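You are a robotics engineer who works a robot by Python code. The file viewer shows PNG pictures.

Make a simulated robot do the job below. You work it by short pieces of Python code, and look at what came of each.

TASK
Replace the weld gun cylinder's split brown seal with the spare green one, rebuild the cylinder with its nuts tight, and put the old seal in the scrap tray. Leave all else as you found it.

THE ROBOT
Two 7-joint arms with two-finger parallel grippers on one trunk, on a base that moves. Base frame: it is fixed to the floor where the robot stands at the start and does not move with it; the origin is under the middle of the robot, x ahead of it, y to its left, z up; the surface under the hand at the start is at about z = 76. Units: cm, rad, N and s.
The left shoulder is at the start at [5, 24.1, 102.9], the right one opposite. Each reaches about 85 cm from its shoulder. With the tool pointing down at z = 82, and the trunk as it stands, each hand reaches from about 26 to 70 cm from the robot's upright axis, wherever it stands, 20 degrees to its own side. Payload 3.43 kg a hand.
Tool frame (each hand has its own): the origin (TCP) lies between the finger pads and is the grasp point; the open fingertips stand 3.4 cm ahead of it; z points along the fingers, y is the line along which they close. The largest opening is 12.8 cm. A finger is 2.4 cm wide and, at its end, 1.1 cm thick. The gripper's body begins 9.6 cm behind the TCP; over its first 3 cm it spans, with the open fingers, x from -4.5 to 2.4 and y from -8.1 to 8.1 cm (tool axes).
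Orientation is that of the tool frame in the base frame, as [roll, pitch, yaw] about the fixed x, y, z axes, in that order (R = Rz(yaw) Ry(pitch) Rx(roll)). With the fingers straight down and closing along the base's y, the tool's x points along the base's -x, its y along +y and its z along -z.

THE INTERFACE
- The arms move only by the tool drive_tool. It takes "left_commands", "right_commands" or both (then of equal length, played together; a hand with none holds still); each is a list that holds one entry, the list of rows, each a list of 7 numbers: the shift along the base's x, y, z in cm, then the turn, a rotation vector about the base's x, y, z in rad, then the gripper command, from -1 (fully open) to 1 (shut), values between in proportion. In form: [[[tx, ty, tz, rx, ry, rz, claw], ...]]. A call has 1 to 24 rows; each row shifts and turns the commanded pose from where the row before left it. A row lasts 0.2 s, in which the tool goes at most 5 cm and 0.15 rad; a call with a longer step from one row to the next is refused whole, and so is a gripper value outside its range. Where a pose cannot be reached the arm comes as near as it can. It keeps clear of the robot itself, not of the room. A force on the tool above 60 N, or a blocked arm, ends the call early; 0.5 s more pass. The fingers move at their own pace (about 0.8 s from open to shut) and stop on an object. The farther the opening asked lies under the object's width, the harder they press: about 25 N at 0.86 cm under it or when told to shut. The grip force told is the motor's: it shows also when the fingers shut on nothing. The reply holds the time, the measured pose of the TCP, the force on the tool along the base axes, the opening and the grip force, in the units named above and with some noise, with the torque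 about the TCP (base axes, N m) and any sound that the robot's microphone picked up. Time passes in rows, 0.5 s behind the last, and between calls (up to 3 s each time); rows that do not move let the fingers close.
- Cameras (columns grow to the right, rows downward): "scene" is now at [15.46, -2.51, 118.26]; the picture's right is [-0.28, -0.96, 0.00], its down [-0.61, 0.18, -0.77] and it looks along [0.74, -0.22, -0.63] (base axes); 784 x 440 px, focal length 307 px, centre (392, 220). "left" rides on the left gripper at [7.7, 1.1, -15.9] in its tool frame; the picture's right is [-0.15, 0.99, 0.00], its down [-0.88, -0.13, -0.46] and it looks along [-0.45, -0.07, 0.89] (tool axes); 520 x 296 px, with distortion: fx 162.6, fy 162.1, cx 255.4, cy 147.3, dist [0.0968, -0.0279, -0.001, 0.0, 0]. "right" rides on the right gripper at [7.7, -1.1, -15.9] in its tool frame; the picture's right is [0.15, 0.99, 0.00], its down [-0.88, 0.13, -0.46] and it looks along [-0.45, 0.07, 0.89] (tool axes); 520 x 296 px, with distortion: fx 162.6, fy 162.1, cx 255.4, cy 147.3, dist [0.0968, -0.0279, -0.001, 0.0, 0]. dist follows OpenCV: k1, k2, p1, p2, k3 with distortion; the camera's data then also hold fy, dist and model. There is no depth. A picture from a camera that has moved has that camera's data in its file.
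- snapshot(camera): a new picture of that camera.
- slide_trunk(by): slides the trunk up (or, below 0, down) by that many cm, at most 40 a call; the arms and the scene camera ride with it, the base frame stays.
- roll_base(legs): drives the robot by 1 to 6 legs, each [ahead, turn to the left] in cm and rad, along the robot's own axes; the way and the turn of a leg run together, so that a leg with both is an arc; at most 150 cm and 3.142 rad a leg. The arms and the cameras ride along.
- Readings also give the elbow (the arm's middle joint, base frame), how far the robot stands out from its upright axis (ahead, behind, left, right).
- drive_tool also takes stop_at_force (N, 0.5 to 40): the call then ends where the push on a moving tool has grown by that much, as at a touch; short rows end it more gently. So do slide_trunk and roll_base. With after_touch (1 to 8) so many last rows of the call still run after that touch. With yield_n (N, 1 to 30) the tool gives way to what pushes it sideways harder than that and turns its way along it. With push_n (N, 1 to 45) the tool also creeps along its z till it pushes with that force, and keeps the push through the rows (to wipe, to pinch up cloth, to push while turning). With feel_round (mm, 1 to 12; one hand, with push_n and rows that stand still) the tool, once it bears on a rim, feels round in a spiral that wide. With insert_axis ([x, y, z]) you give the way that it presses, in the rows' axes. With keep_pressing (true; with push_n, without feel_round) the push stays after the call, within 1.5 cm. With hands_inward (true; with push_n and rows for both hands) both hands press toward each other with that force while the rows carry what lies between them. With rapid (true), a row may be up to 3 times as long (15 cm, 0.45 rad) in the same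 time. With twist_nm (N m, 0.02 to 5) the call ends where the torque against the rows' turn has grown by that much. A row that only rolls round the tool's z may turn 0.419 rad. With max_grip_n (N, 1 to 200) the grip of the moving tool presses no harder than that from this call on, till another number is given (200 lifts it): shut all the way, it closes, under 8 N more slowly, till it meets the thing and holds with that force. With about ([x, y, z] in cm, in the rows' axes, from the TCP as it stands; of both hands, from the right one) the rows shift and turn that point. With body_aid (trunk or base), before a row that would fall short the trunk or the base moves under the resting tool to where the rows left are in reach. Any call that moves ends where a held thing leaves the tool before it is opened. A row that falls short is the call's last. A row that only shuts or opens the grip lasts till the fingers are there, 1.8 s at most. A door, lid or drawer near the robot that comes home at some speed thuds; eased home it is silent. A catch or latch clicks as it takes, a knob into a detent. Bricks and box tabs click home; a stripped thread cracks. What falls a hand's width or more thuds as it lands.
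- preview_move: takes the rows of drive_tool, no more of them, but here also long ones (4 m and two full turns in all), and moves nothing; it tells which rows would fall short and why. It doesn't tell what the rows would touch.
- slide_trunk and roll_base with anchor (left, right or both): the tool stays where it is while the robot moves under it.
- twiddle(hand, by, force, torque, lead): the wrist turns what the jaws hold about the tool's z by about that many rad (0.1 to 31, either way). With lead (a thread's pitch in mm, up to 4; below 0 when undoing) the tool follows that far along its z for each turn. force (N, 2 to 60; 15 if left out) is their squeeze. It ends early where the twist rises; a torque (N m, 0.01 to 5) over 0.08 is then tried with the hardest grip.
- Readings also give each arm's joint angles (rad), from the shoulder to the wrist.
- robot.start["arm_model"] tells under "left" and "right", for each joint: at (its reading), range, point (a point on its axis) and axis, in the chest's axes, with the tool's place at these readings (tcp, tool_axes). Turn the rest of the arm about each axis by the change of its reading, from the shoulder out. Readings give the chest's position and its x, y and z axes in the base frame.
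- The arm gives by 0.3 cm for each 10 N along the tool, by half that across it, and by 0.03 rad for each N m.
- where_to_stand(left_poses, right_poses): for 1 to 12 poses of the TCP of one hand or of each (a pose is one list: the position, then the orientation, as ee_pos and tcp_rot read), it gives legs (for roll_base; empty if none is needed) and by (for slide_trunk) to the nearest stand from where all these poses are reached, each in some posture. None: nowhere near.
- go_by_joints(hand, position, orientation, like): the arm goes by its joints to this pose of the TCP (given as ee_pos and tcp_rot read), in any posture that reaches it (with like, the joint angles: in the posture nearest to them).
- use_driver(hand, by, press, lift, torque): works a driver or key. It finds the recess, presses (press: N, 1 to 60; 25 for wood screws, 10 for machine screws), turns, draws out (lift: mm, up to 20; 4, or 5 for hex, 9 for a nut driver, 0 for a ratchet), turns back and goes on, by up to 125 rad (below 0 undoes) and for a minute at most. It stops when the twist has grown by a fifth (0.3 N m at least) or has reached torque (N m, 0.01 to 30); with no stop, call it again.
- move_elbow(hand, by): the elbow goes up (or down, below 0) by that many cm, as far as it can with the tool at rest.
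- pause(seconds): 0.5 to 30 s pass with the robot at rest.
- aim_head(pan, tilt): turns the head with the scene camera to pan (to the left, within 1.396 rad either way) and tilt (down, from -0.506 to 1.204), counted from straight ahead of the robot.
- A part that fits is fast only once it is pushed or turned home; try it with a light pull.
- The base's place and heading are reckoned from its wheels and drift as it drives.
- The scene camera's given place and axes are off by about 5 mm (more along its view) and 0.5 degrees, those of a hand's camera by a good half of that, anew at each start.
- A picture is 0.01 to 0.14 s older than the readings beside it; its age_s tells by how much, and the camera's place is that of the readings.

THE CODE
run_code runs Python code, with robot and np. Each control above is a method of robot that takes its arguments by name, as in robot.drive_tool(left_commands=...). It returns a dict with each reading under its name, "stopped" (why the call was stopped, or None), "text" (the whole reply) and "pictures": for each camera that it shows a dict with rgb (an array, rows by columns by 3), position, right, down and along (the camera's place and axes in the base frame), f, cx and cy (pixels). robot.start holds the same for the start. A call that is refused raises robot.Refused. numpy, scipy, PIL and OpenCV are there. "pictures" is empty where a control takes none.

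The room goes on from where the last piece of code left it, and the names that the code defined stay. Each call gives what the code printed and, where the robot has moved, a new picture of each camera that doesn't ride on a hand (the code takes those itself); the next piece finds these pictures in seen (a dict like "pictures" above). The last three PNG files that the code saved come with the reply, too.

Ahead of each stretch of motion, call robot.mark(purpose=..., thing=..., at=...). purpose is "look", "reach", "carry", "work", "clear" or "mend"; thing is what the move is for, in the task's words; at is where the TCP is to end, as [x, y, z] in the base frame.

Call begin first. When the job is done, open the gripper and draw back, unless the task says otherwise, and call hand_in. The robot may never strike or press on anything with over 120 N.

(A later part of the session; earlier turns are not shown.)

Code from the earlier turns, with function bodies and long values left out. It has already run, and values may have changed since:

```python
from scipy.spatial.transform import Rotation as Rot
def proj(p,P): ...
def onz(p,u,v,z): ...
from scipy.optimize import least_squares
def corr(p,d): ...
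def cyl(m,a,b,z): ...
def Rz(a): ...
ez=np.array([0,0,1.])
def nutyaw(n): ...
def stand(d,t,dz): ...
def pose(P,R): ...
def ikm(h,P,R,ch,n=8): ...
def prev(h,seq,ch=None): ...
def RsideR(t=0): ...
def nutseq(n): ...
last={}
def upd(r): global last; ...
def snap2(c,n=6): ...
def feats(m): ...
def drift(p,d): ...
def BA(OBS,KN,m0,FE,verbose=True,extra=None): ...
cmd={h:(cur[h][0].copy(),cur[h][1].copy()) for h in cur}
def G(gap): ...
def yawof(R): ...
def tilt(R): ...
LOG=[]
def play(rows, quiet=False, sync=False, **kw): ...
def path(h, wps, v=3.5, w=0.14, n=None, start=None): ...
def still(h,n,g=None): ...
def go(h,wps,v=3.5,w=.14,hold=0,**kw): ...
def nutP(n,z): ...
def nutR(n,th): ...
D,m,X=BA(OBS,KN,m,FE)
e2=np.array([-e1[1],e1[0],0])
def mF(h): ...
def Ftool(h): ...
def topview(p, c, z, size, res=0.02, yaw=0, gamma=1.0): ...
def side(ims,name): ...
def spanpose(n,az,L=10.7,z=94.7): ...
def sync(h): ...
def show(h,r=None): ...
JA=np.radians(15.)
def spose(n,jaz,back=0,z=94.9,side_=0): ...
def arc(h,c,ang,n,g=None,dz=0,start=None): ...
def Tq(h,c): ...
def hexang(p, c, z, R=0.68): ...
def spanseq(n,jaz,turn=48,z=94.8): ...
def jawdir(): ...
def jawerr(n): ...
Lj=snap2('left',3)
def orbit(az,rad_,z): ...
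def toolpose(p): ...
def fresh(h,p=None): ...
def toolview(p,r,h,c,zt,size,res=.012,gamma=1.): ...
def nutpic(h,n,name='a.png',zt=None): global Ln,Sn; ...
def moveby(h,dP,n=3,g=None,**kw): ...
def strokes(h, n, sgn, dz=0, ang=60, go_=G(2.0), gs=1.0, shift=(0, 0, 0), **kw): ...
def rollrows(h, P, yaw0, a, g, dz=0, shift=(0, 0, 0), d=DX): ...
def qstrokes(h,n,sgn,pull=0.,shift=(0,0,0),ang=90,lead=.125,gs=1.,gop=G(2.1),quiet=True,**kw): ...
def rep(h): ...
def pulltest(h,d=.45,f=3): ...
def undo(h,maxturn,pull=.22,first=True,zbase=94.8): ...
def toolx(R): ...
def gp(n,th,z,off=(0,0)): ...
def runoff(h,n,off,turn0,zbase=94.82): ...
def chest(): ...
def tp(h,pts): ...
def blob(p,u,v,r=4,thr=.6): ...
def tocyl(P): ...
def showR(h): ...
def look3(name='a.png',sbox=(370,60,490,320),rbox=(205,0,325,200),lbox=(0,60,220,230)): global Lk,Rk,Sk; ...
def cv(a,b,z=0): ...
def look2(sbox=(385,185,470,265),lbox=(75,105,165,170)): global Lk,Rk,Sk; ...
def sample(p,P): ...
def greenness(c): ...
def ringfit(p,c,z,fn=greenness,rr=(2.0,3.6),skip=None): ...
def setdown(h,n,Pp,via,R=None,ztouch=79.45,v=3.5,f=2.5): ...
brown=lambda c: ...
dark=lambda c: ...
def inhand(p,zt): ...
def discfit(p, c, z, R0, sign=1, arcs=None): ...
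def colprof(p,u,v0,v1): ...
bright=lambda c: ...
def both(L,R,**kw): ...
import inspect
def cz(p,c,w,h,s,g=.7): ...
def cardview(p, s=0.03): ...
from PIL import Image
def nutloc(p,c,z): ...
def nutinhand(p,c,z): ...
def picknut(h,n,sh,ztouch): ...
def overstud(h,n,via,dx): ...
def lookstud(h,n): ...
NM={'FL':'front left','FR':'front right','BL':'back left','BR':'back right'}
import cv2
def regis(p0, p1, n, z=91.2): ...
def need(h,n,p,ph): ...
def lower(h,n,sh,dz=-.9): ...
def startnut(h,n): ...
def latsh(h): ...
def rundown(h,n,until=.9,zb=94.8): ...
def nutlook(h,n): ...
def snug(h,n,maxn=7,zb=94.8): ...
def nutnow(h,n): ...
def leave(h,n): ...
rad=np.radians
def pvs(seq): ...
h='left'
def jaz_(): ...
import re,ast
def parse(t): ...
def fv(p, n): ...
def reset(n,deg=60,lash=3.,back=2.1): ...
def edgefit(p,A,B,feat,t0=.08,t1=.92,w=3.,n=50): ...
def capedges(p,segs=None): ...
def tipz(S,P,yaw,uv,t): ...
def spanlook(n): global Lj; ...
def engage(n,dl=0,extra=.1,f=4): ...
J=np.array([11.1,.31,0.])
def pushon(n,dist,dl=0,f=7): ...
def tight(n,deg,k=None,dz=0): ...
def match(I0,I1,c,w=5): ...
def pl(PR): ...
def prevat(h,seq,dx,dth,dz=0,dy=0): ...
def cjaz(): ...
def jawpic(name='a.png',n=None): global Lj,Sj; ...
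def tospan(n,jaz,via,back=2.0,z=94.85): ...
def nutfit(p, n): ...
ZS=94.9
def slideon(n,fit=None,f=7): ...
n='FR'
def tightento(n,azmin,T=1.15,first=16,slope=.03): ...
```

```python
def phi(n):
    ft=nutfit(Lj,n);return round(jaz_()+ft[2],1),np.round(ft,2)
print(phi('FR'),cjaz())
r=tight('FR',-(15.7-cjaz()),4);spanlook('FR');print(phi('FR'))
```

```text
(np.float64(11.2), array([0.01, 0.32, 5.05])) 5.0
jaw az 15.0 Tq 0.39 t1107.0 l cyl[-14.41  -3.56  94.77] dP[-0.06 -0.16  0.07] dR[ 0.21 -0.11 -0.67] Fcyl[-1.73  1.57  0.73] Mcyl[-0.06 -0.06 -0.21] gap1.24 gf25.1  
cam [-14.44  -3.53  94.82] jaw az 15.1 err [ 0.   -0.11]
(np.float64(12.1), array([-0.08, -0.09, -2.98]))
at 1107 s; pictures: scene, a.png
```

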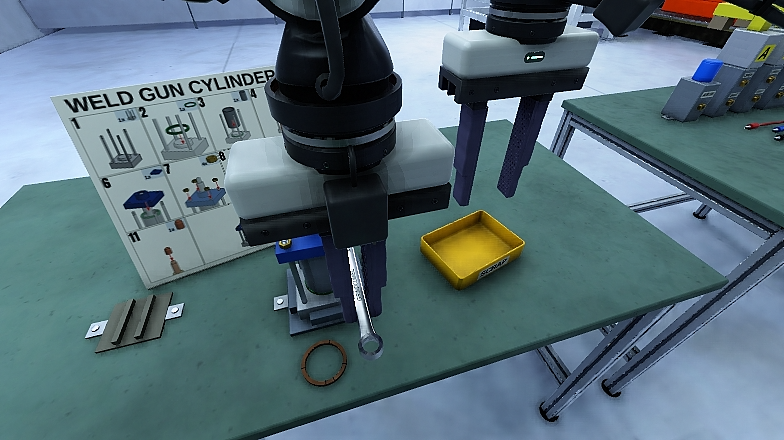

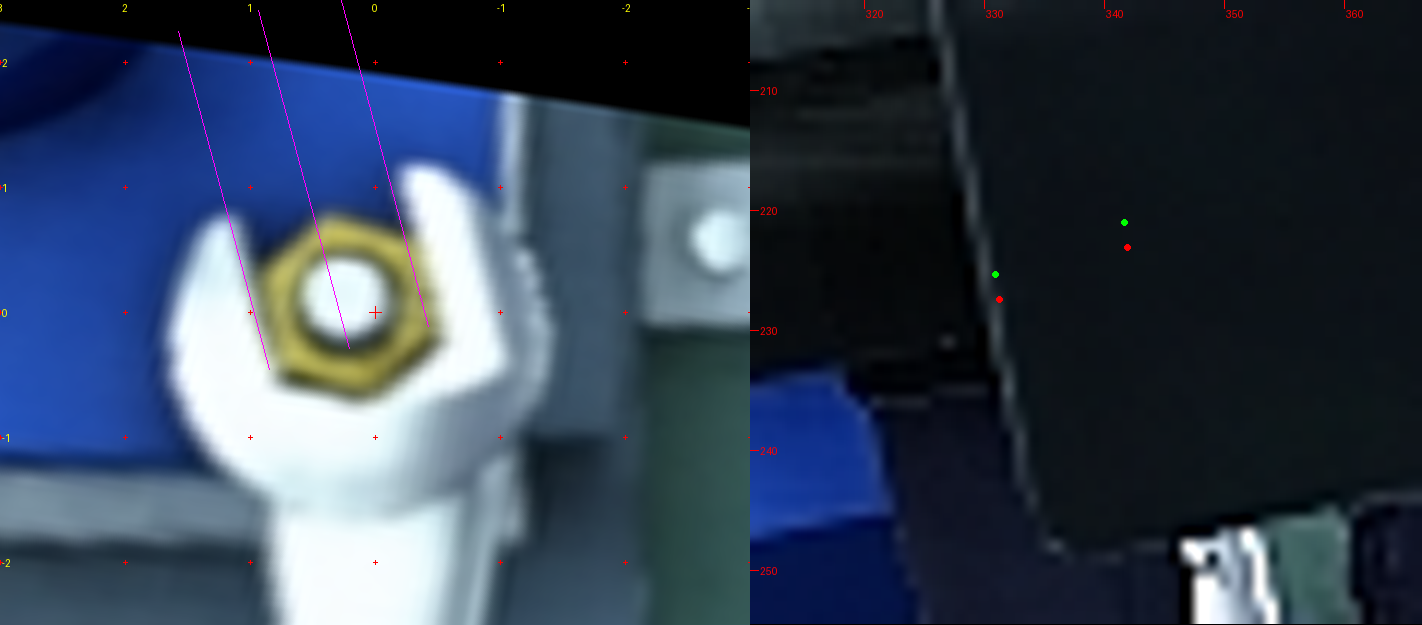

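```python
r=tight('FR',-2.7,2);spanlook('FR');print(phi('FR'))
```

```text
jaw az 17.6 Tq 0.95 t1108.2 l cyl[-14.45  -3.89  94.68] dP[-0.12  0.02 -0.02] dR[ 0.56 -0.2  -0.84] Fcyl[0.28 3.7  0.53] Mcyl[ 0.13  0.11 -0.54] gap1.22 gf25.0  
cam [-14.52  -3.86  94.89] jaw az 17.5 err [ 0.06 -0.26]
(np.float64(13.7), array([-0.11, -0.22, -3.78]))
at 1108 s; pictures: scene, a.png
```

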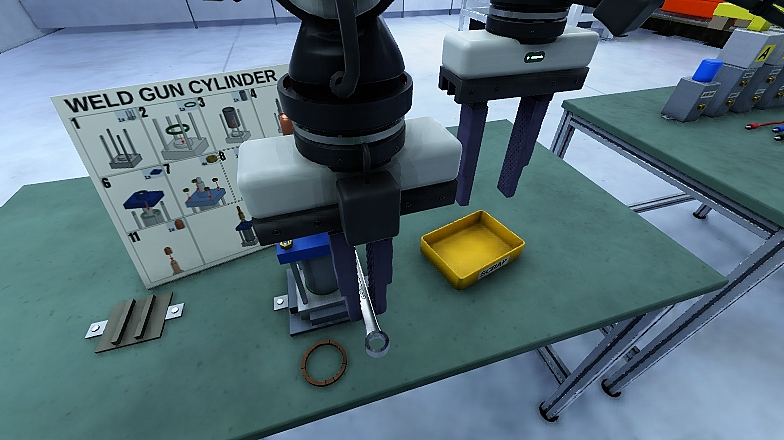

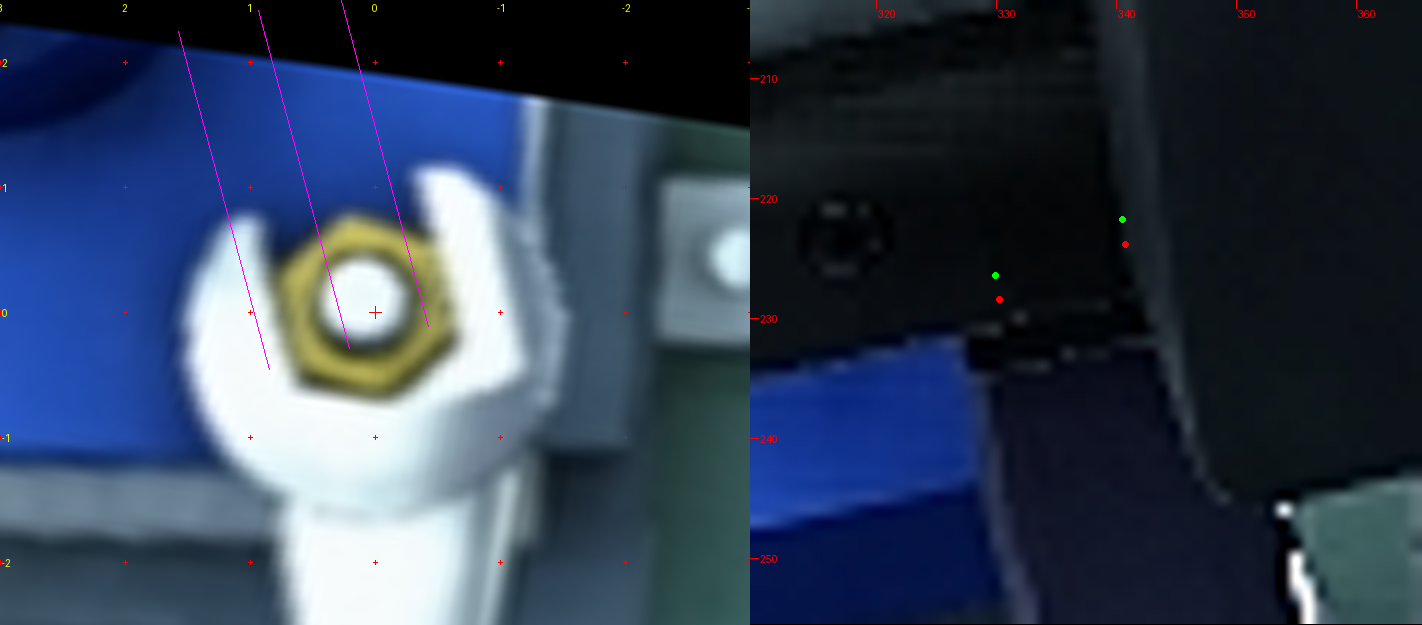

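```python
def capang(p,n,side_='front'):
    # angle of the cap's edge (cylinder frame, deg) in the hand picture
    I=p['rgb'].astype(float);bl=(I[...,2]-I[...,0])/(I.sum(2)+30)*100
    A,B=dict(front=(cyl(m,-4.49,-1.4,91.15),cyl(m,-4.49,1.8,91.15)))[side_]
    o,nr=edgefit(p,A,B,bl,0,1,w=5);s=np.polyfit(o[:,0],o[:,1],1);q=corr(p,D['left'])
    pts=[onz(q,*(o[i,3:5]+nr*np.polyval(s,o[i,0])),91.15) for i in(0,-1)]
    d=tocyl(pts[1])-tocyl(pts[0]);return round(np.degrees(np.arctan2(-d[0],d[1])),1)
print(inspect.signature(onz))
L095=Lj
r=tight('FR',-1.8,2);spanlook('FR');print(phi('FR'))
side([toolview(p,last,'left',(10,1),3.4,(6,8),.012)[0] for p in(L095,Lj)],'b.png')
```

```text
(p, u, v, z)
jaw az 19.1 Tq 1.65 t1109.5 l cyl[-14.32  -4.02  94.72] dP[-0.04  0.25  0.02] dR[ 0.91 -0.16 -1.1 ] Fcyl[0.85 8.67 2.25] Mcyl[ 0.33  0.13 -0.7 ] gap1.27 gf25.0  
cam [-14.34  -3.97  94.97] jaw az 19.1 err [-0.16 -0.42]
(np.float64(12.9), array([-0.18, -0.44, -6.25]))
at 1109 s; pictures: scene, a.png, b.png
```

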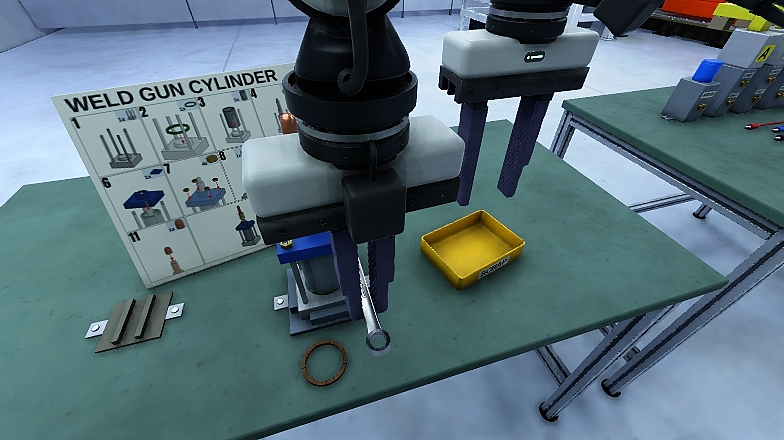

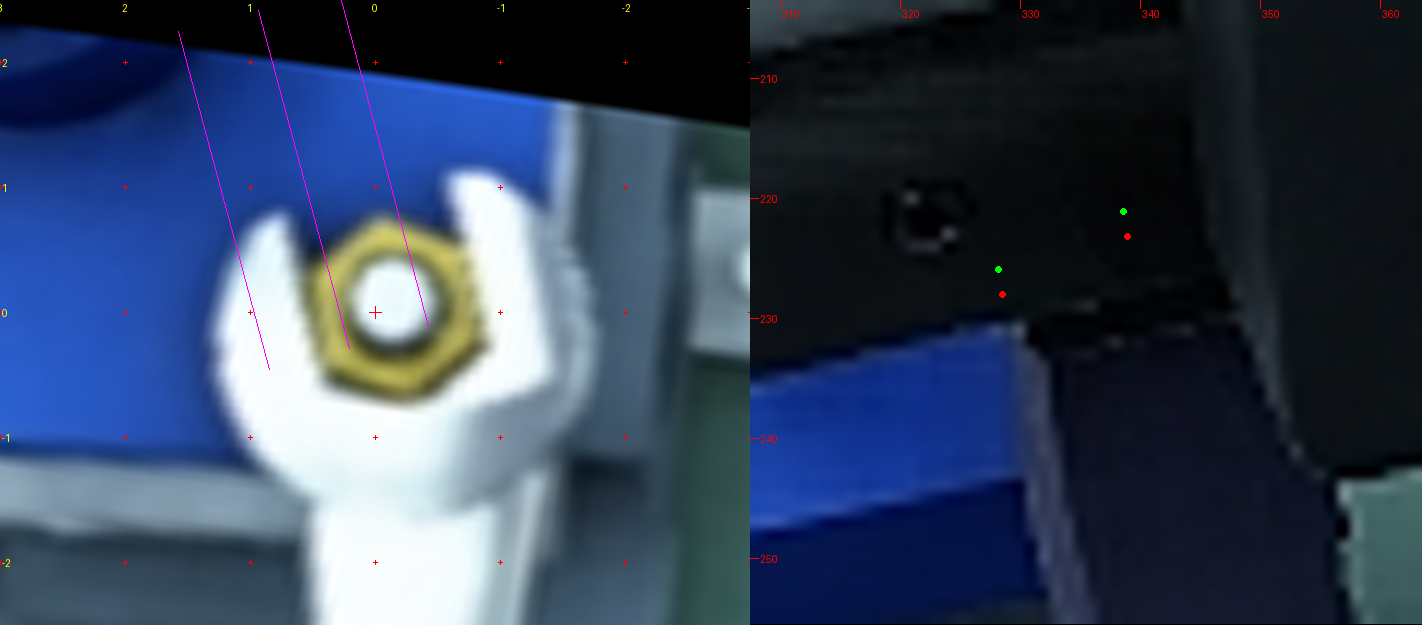

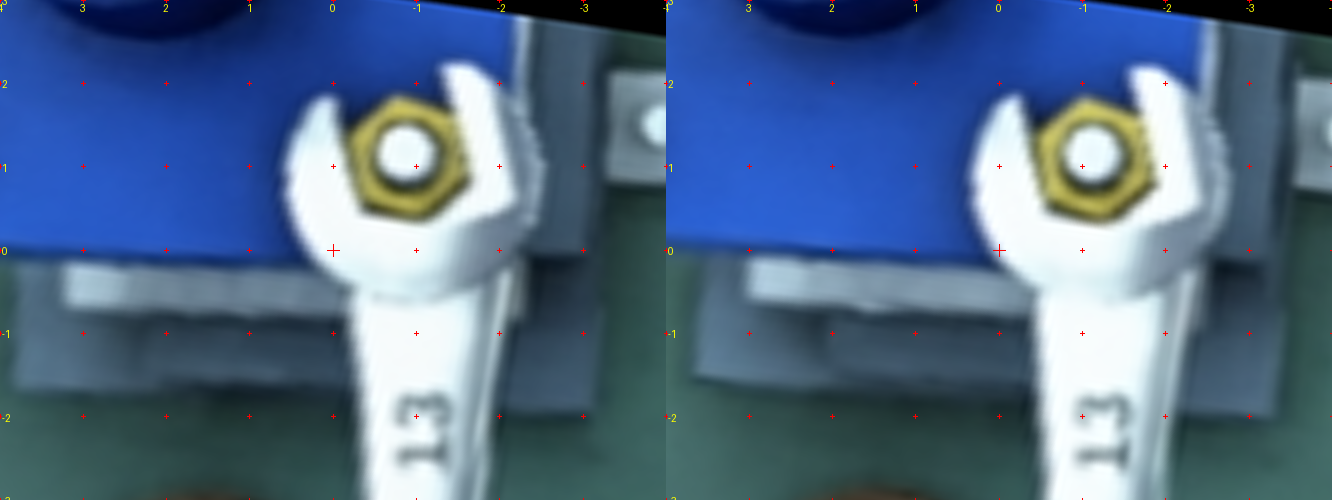

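```python
def slideoff(n,aneutral,back=2.1,up=1.3):
    c=cmd[h][0]+Rz(rad(yawof(cmd[h][1])))@J;da=rad(aneutral-cjaz())
    rows=arc(h,c,da,2);P1=cmd[h][0]+np.sum(np.array(rows)[:,:3],0);R1=Rz(da)@cmd[h][1]
    a=rad(yawof(R1))+JA;d=np.array([np.cos(a),np.sin(a),0]);P2=P1-back*d+[0,0,up]
    robot.mark(purpose='clear',thing=NM[n]+' nut',at=[float(x) for x in P2])
    rows+=path(h,[(P1-.6*back*d+[0,0,.15],R1,1.),(P2,R1,1.)],v=1.5,start=(P1,R1))
    r=play({h:rows},quiet=True,stop_at_force=14);showR(h);return r
r=slideoff('FR',13.)
if not r['stopped']:
    tospan('FL',37,[spose('FR',22,3,96.4,side_=3)]);print(np.round(nutfit(Lj,'FL'),2))
```

```text
t1111.6 l cyl[-16.44  -3.53  96.06] dP[-0.03 -0.19  0.06] dR[-0.15  0.    0.14] Fcyl[-0.29  0.34 -1.4 ] Mcyl[-0.04  0.02  0.01] gap1.2 gf24.9  
t1113.4 l cyl[-15.12  -2.62  94.93] dP[-0.04 -0.27  0.08] dR[ 0.16 -0.49 -0.37] Fcyl[ 0.5  -0.05 -0.7 ] Mcyl[-0.05  0.02 -0.01] gap1.2 gf25.1  
cam [-15.2   -2.59  95.18] jaw az 36.6 err [2.26 0.2 ]
[ 2.08  0.14 12.54]
at 1113 s; pictures: scene, a.png
```

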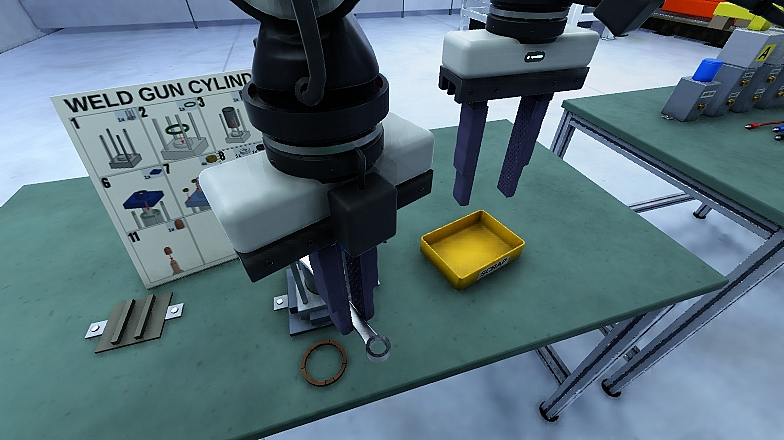

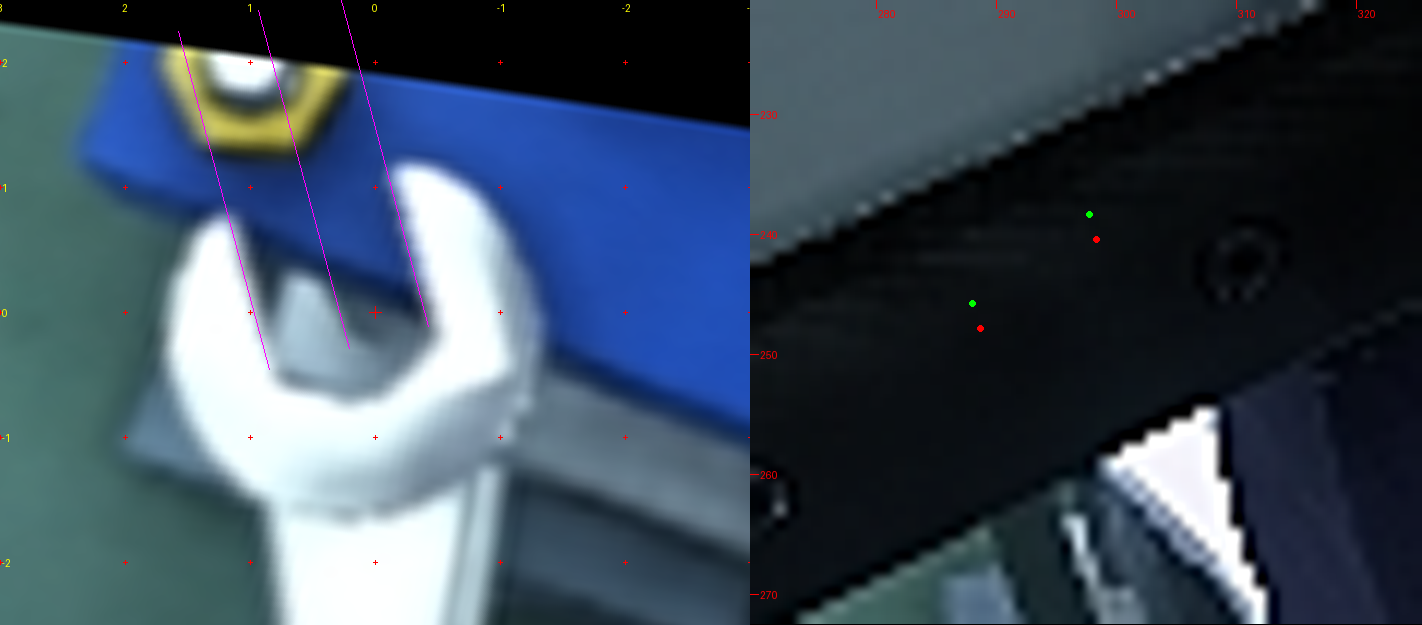

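```python
n='FL';J=np.array([11.06,.27,0.])
robot.mark(purpose='work',thing='front left nut, with the spanner',at=[float(x) for x in spose(n,-70,0,94.8)[0]])
def tight(n,deg,k=None,dz=0,f=17):
    c=cmd[h][0]+Rz(np.radians(yawof(cmd[h][1])))@J
    r=play({h:arc(h,c,-np.radians(deg),k or max(2,int(round(abs(deg)/2.5))),dz=dz)+still(h,3,1.)},quiet=True,stop_at_force=f)
    print(f"jaw az {jaz_():.1f} Tq {Tq(h,nutP(n,0)):.2f}",end=' ');showR(h);return r
def pull(n,azmin,T=1.15,step=25,f=6):
    hist=[]
    while jaz_()-azmin>1.5:
        r=tight(n,min(step,cjaz()-azmin),f=f);hist.append((round(jaz_(),1),round(-Tq(h,nutP(n,0)),2)))
        if r['stopped']: return 'stopped',hist
        if hist[-1][1]>=T: return 'torque',hist
    return 'end',hist
ft=slideon(n,(2.1,.17,12.))
if abs(ft[0])<.2: print(pull(n,-72,T=.8));jawpic('b.png');fresh(h,Lj);print(phi(n))
```

```text
t1116.1 l cyl[-12.48  -3.07  94.62] dP[-0.15 -0.15 -0.03] dR[ 0.12 -0.12 -0.33] Fcyl[-1.49 -1.5  -0.8 ] Mcyl[-0.01 -0.02 -0.07] gap1.2 gf25.6  
cam [-12.46  -3.22  94.83] jaw az 48.7 err [0.19 0.03]
nut in jaw [-0.01  0.01  0.14]
jaw az 23.6 Tq -0.03 t1118.9 l cyl[-14.26   1.35  94.68] dP[-0.06 -0.14  0.03] dR[ 0.06 -0.16 -0.43] Fcyl[-2.82 -0.79  0.06] Mcyl[-0.01 -0.02  0.  ] gap1.2 gf24.9  
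jaw az -1.2 Tq -0.06 t1121.7 l cyl[-14.07   6.1   94.65] dP[-0.04 -0.17  0.  ] dR[-0.3  -0.09 -0.18] Fcyl[ 0.31 -1.53  0.02] Mcyl[-0.07 -0.08 -0.1 ] gap1.2 gf25.6  
jaw az -26.2 Tq -0.37 t1124.5 l cyl[-11.89  10.31  94.64] dP[-0.05 -0.23 -0.01] dR[-0.19  0.09 -0.16] Fcyl[ 0.27 -4.52 -1.26] Mcyl[-0.16  0.03  0.  ] gap1.2 gf25.2  
jaw az -51.0 Tq -0.75 t1127.4 l cyl[-8.13 13.34 94.67] dP[-0.07 -0.14  0.02] dR[-0.14  0.16 -0.03] Fcyl[-4.73 -1.11  0.11] Mcyl[-0.05  0.07  0.22] gap1.21 gf24.7  
jaw az -71.3 Tq -0.96 t1129.7 l cyl[-4.38 14.45 94.65] dP[-0.21 -0.07  0.  ] dR[-0.2   0.48  0.69] Fcyl[-5.33 -1.53  0.32] Mcyl[0.12 0.22 0.35] gap1.21 gf25.3  
('torque', [(np.float64(23.6), np.float64(0.03)), (np.float64(-1.2), np.float64(0.06)), (np.float64(-26.2), np.float64(0.37)), (np.float64(-51.0), np.float64(0.75)), (np.float64(-71.3), np.float64(0.96))])
(np.float64(-65.9), array([0.1 , 0.19, 5.37]))
at 1130 s; pictures: scene, a.png, b.png
```

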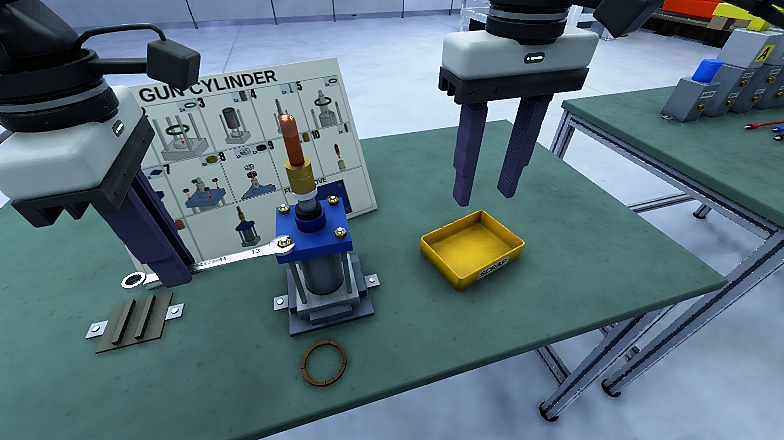

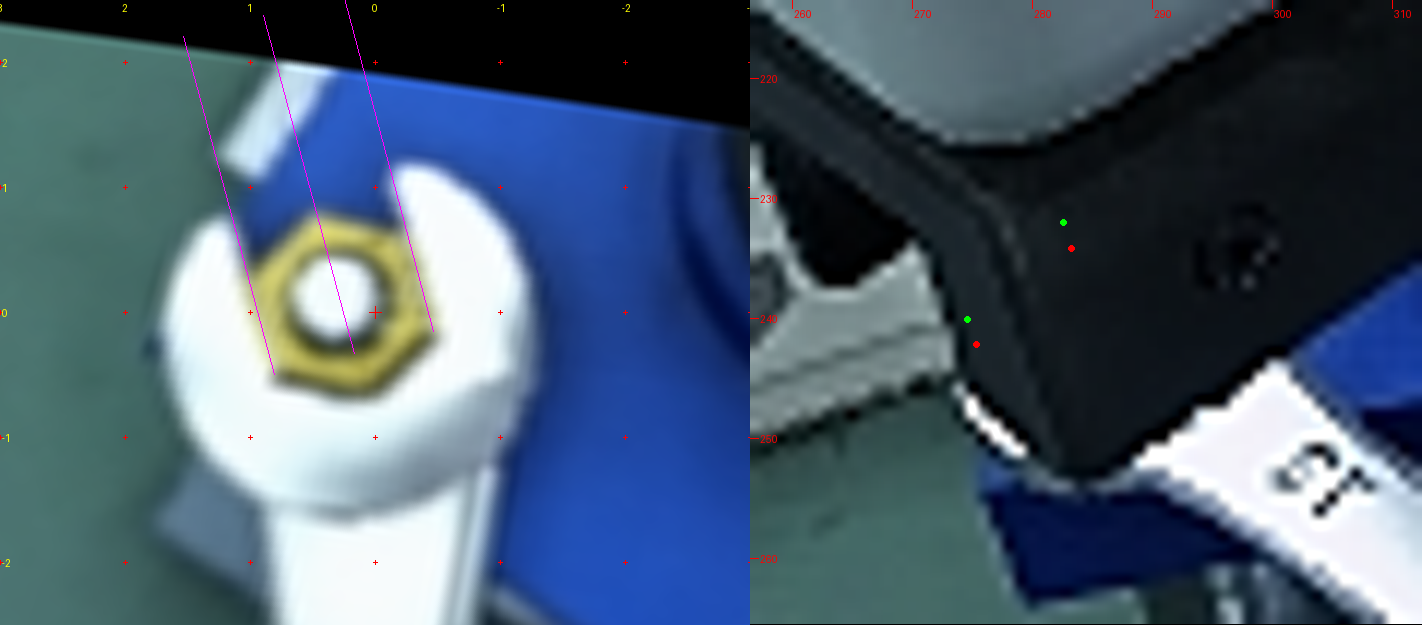

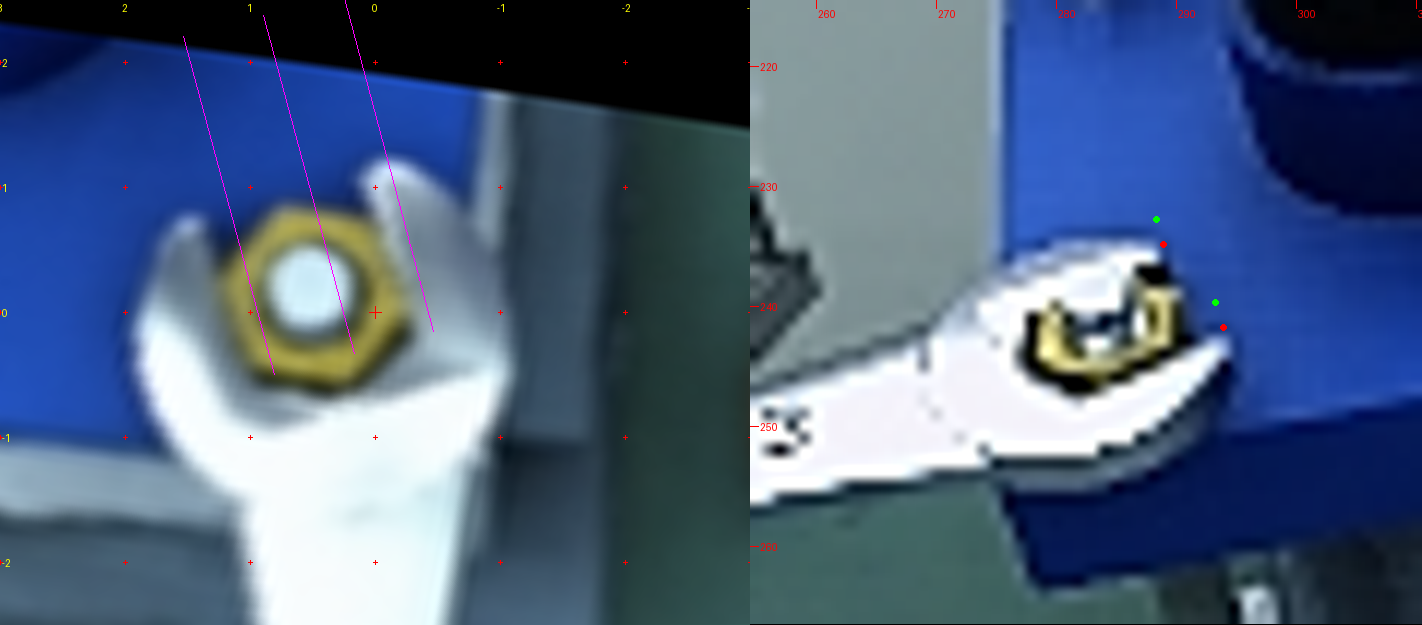

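```python
def depth(p,n,show=False):
    q=corr(p,D['scene']);res=.02;bs=np.arange(1.1,-1.1,-res);zs=np.arange(93.0,89.8,-res);B,Z=np.meshgrid(bs,zs);c=nutP(n,0)
    P=c[None,:]+B.ravel()[:,None]*e2+Z.ravel()[:,None]*ez
    uv=proj(q,P).astype(np.float32).reshape(B.shape+(2,))
    I=cv2.remap(p['rgb'].astype(np.float32),uv[...,0],uv[...,1],cv2.INTER_CUBIC)
    return I,bs,zs
names=['S1','S2','S3','S4','S5','S8','S_ref','Sz','SB']
for k,ns in enumerate((('FR','BR'),('FL','BL'))):
    rows_=[np.concatenate([np.clip(depth(globals()[nm],n)[0],0,255) for nm in names],1) for n in ns]
    im=(255*(np.concatenate(rows_,0)/255)**.7).astype(np.uint8);Image.fromarray(im).resize((int(im.shape[1]*1.55),int(im.shape[0]*1.55)),Image.BICUBIC).save('ab'[k]+'.png')
```

```text
at 1130 s; pictures: a.png, b.png
```

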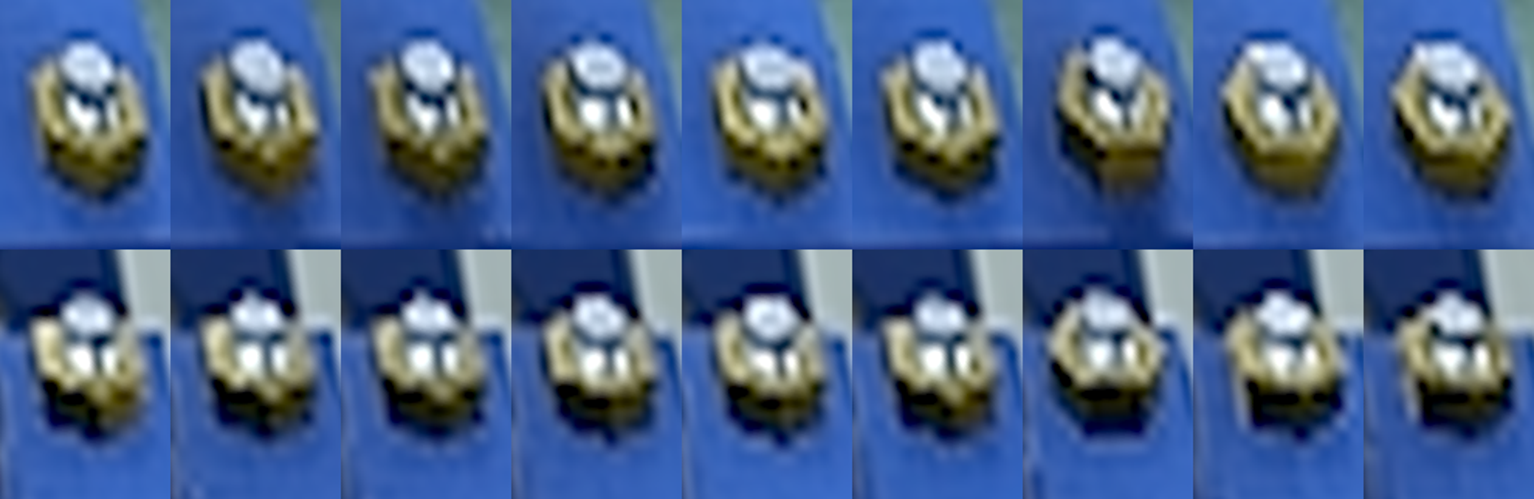

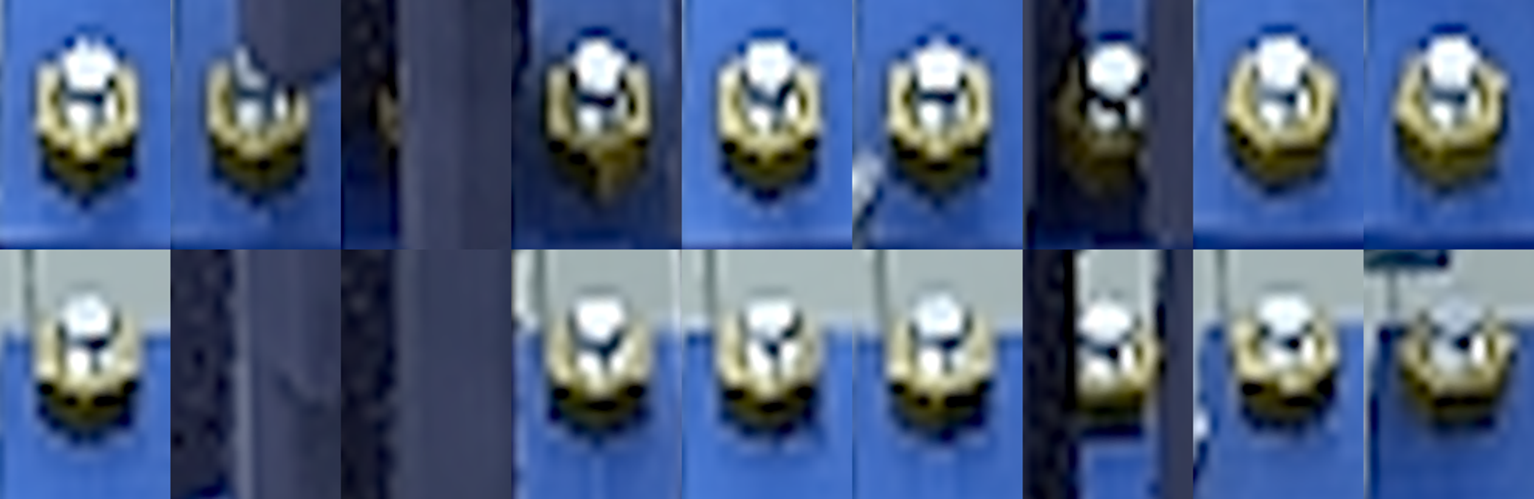

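```python
def depth2(p,n):
    I,bs,zs=depth(p,n);Z=zs[:,None]*np.ones((1,len(bs)));B=np.ones((len(zs),1))*bs[None]
    wht=np.clip(np.minimum(I[...,0],I[...,2])-130,0,60)*(Z>91.85)*(np.abs(B)<.6)
    if n[0]=='B': wht=np.clip(np.minimum(I[...,0],I[...,2]-10)-165,0,30)*(Z>91.85)*(np.abs(B)<.5)*(Z<92.6)
    zt=(wht*Z).sum()/wht.sum();bt=(wht*B).sum()/wht.sum()
    y=(I[...,0]+I[...,1])/2-I[...,2];s=I.sum(2)+40
    w=np.clip((y/s+.03)/.13,0,1)*(np.abs(B-bt)<.95);w*=(I[...,0]>I[...,1]*.95)|(I.sum(2)<120)
    top=np.clip(y,0,None)*(I[...,0]>110)*(np.abs(B-bt)<.95)
    return np.round([zt,zt-(w*Z).sum()/w.sum(),zt-(top*Z).sum()/top.sum()],3)
np.set_printoptions(precision=3,suppress=True)
for n in('FR','FL','BR','BL'):
    print(n)
    for nm in names:
        if n=='FL' and nm in('S2','S3','S4','S_ref'): continue
        if n=='BL' and nm in('S2','S3','S_ref'): continue
        print('  ',nm,depth2(globals()[nm],n))
np.set_printoptions(precision=2,suppress=True)
```

```text
FR
   S1 [92.153  0.946  0.691]
   S2 [92.167  0.966  0.625]
   S3 [92.161  0.952  0.596]
   S4 [92.157  0.943  0.715]
   S5 [92.119  0.887  0.687]
   S8 [92.156  0.932  0.717]
   S_ref [92.213  0.936  0.667]
   Sz [92.186  0.99   0.702]
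   SB [92.176  0.975  0.72 ]
FL
   S1 [92.117  0.86   0.707]
   S5 [92.134  0.877  0.704]
   S8 [92.109  0.832  0.659]
   Sz [92.188  0.843  0.641]
   SB [92.198  0.884  0.681]
BR
   S1 [92.103  0.784  0.554]
   S2 [92.141  0.804  0.569]
   S3 [92.139  0.838  0.556]
   S4 [92.166  0.857  0.622]
   S5 [92.161  0.856  0.617]
   S8 [92.126  0.827  0.593]
   S_ref [92.17   0.758  0.556]
   Sz [92.148  0.717  0.543]
   SB [92.124  0.716  0.489]
BL
   S1 [92.147  0.847  0.614]
   S4 [92.141  0.812  0.588]
   S5 [92.154  0.837  0.632]
   S8 [92.15   0.839  0.619]
   Sz [92.194  0.799  0.599]
   SB [92.094  0.755  0.547]
at 1130 s; pictures: none, as the robot has not moved
```

```python
n='FL'
print([l for t in LOG for l in t.split('\n') if re.search('sound|heard|crack|click|thud|micro',l)])
print(prev(h,[spose(n,a,0,94.7) for a in(-90,-110,-130)])['text'][:100])
d,nrm=jawdir();play({h:[list(d*.07)+[0,0,0,1.]]},quiet=True)
print(pull(n,-125,T=1.45,step=16,f=5));spanlook(n);print(phi(n))
```

```text
[]
every row is in reach
jaw az -84.2 Tq -0.00 t1131.9 l cyl[-1.85 14.24 94.72] dP[0. 0. 0.] dR[0. 0. 0.] Fcyl[ 0.95  0.33 -0.8 ] Mcyl[-0.04 -0.03  0.1 ] gap1.21 gf24.9 stopped in row 7 (left hand): the force on the tool changed by as much as was as 
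('stopped', [(np.float64(-84.2), np.float64(0.0))])
cam [-2.01 14.48 94.73] jaw az -84.2 err [0.23 0.19]
(np.float64(-80.5), array([0.09, 0.12, 3.7 ]))
at 1132 s; pictures: scene, a.png
```

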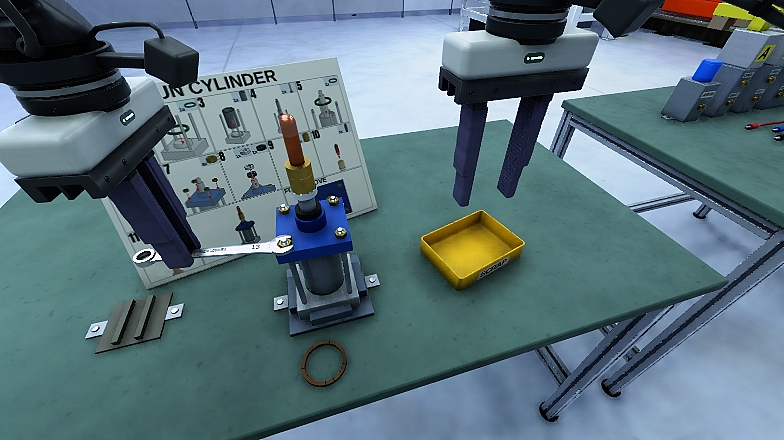

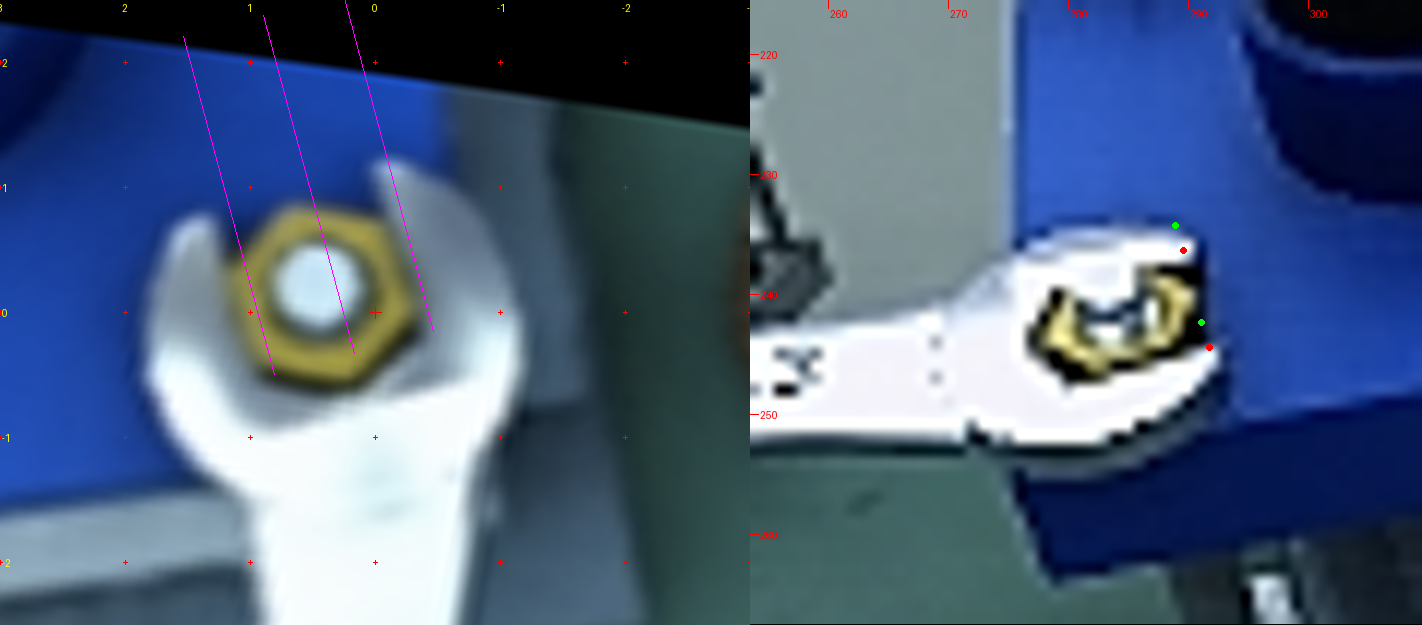

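```python
def step(n,deg,f=22):
    r=tight(n,deg,f=f);T=-Tq(h,nutP(n,0));jawpic('a.png');fresh(h,Lj);print('   T %.2f'%T,'nut',phi(n));return T
T=step(n,7)
if T<1.9: T=step(n,5)
```

```text
jaw az -90.3 Tq -1.32 t1133.3 l cyl[-0.86 14.19 94.6 ] dP[-0.33  0.21 -0.12] dR[0.37 0.91 0.87] Fcyl[-7.    2.31  0.63] Mcyl[0.14 0.22 0.5 ] gap1.25 gf25.1  
   T 1.32 nut (np.float64(-84.8), array([0.13, 0.28, 5.5 ]))
jaw az -95.5 Tq -1.32 t1134.7 l cyl[-0.03 13.94 94.54] dP[-0.42  0.25 -0.18] dR[0.3  0.62 0.71] Fcyl[-7.33  1.53 -0.32] Mcyl[-0.04  0.2   0.49] gap1.26 gf25.3  
   T 1.32 nut (np.float64(-90.2), array([0.14, 0.31, 5.2 ]))
at 1135 s; pictures: scene, a.png
```

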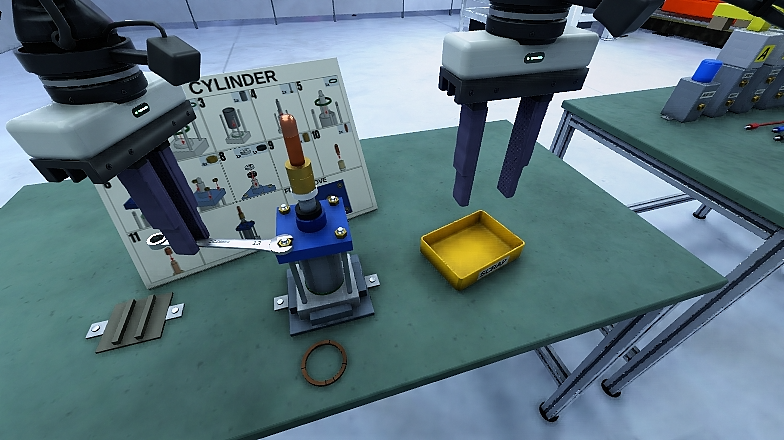

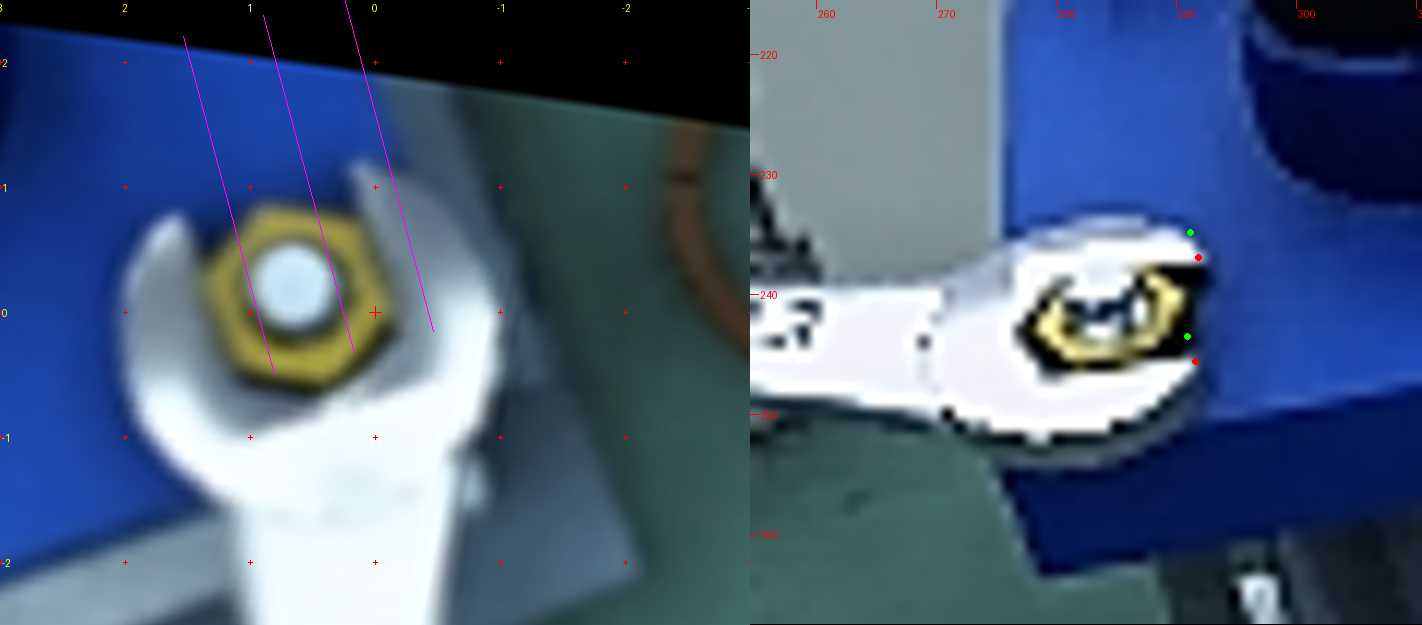

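```python
T=step(n,15)
if T<1.65: T=step(n,float(np.clip((1.78-T)/.015,5,17)))
```

```text
jaw az -110.2 Tq -1.52 t1136.8 l cyl[ 2.64 12.83 94.51] dP[-0.32  0.46 -0.21] dR[0.54 0.46 1.05] Fcyl[-6.62  5.88 -1.5 ] Mcyl[0.03 0.21 0.54] gap1.24 gf25.1  
   T 1.52 nut (np.float64(-104.3), array([0.15, 0.38, 5.74]))
jaw az -127.2 Tq -2.56 t1139.0 l cyl[ 4.89 10.9  94.5 ] dP[-0.46  0.77 -0.22] dR[0.99 1.26 1.02] Fcyl[-12.5   12.64  -1.39] Mcyl[0.38 0.31 0.58] gap1.37 gf25.0  
   T 2.56 nut (np.float64(-118.7), array([0.16, 0.77, 8.28]))
at 1139 s; pictures: scene, a.png
```

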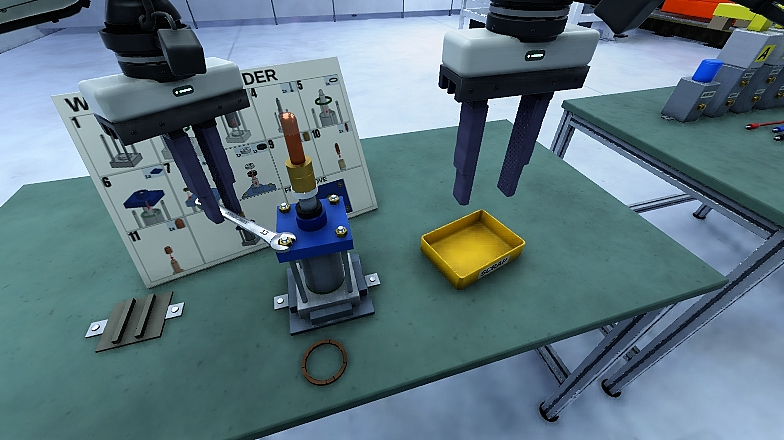

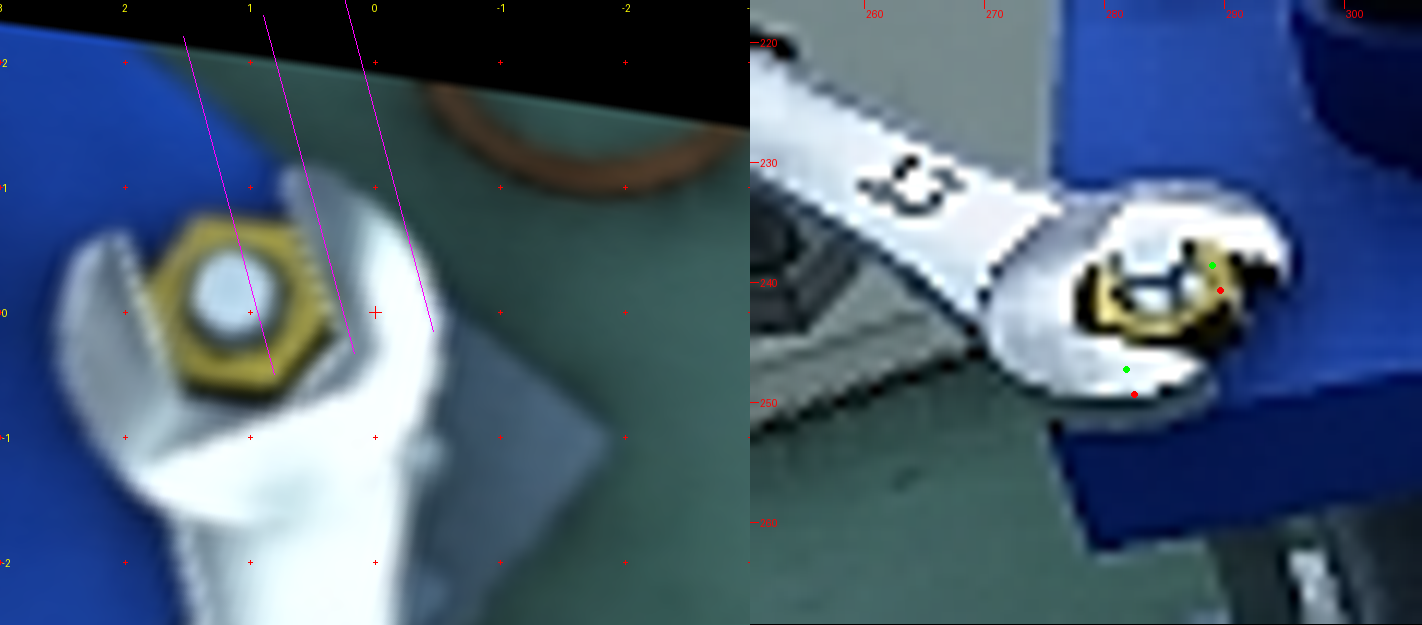

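```python
T=step(n,5,f=12)
print([l for t in LOG[-12:] for l in t.split('\n') if re.search('sound|heard|crack|click|thud|micro',l)])
```

```text
jaw az -128.4 Tq -1.41 t1140.1 l cyl[ 4.85 10.7  94.4 ] dP[0. 0. 0.] dR[0. 0. 0.] Fcyl[-5.23  5.82 -1.  ] Mcyl[0.03 0.18 0.55] gap1.43 gf24.5 stopped in row 3 (left hand): the force on the tool changed by as much as was as 
   T 1.41 nut (np.float64(-119.6), array([0.22, 1.06, 8.77]))
[]
at 1140 s; pictures: scene, a.png
```

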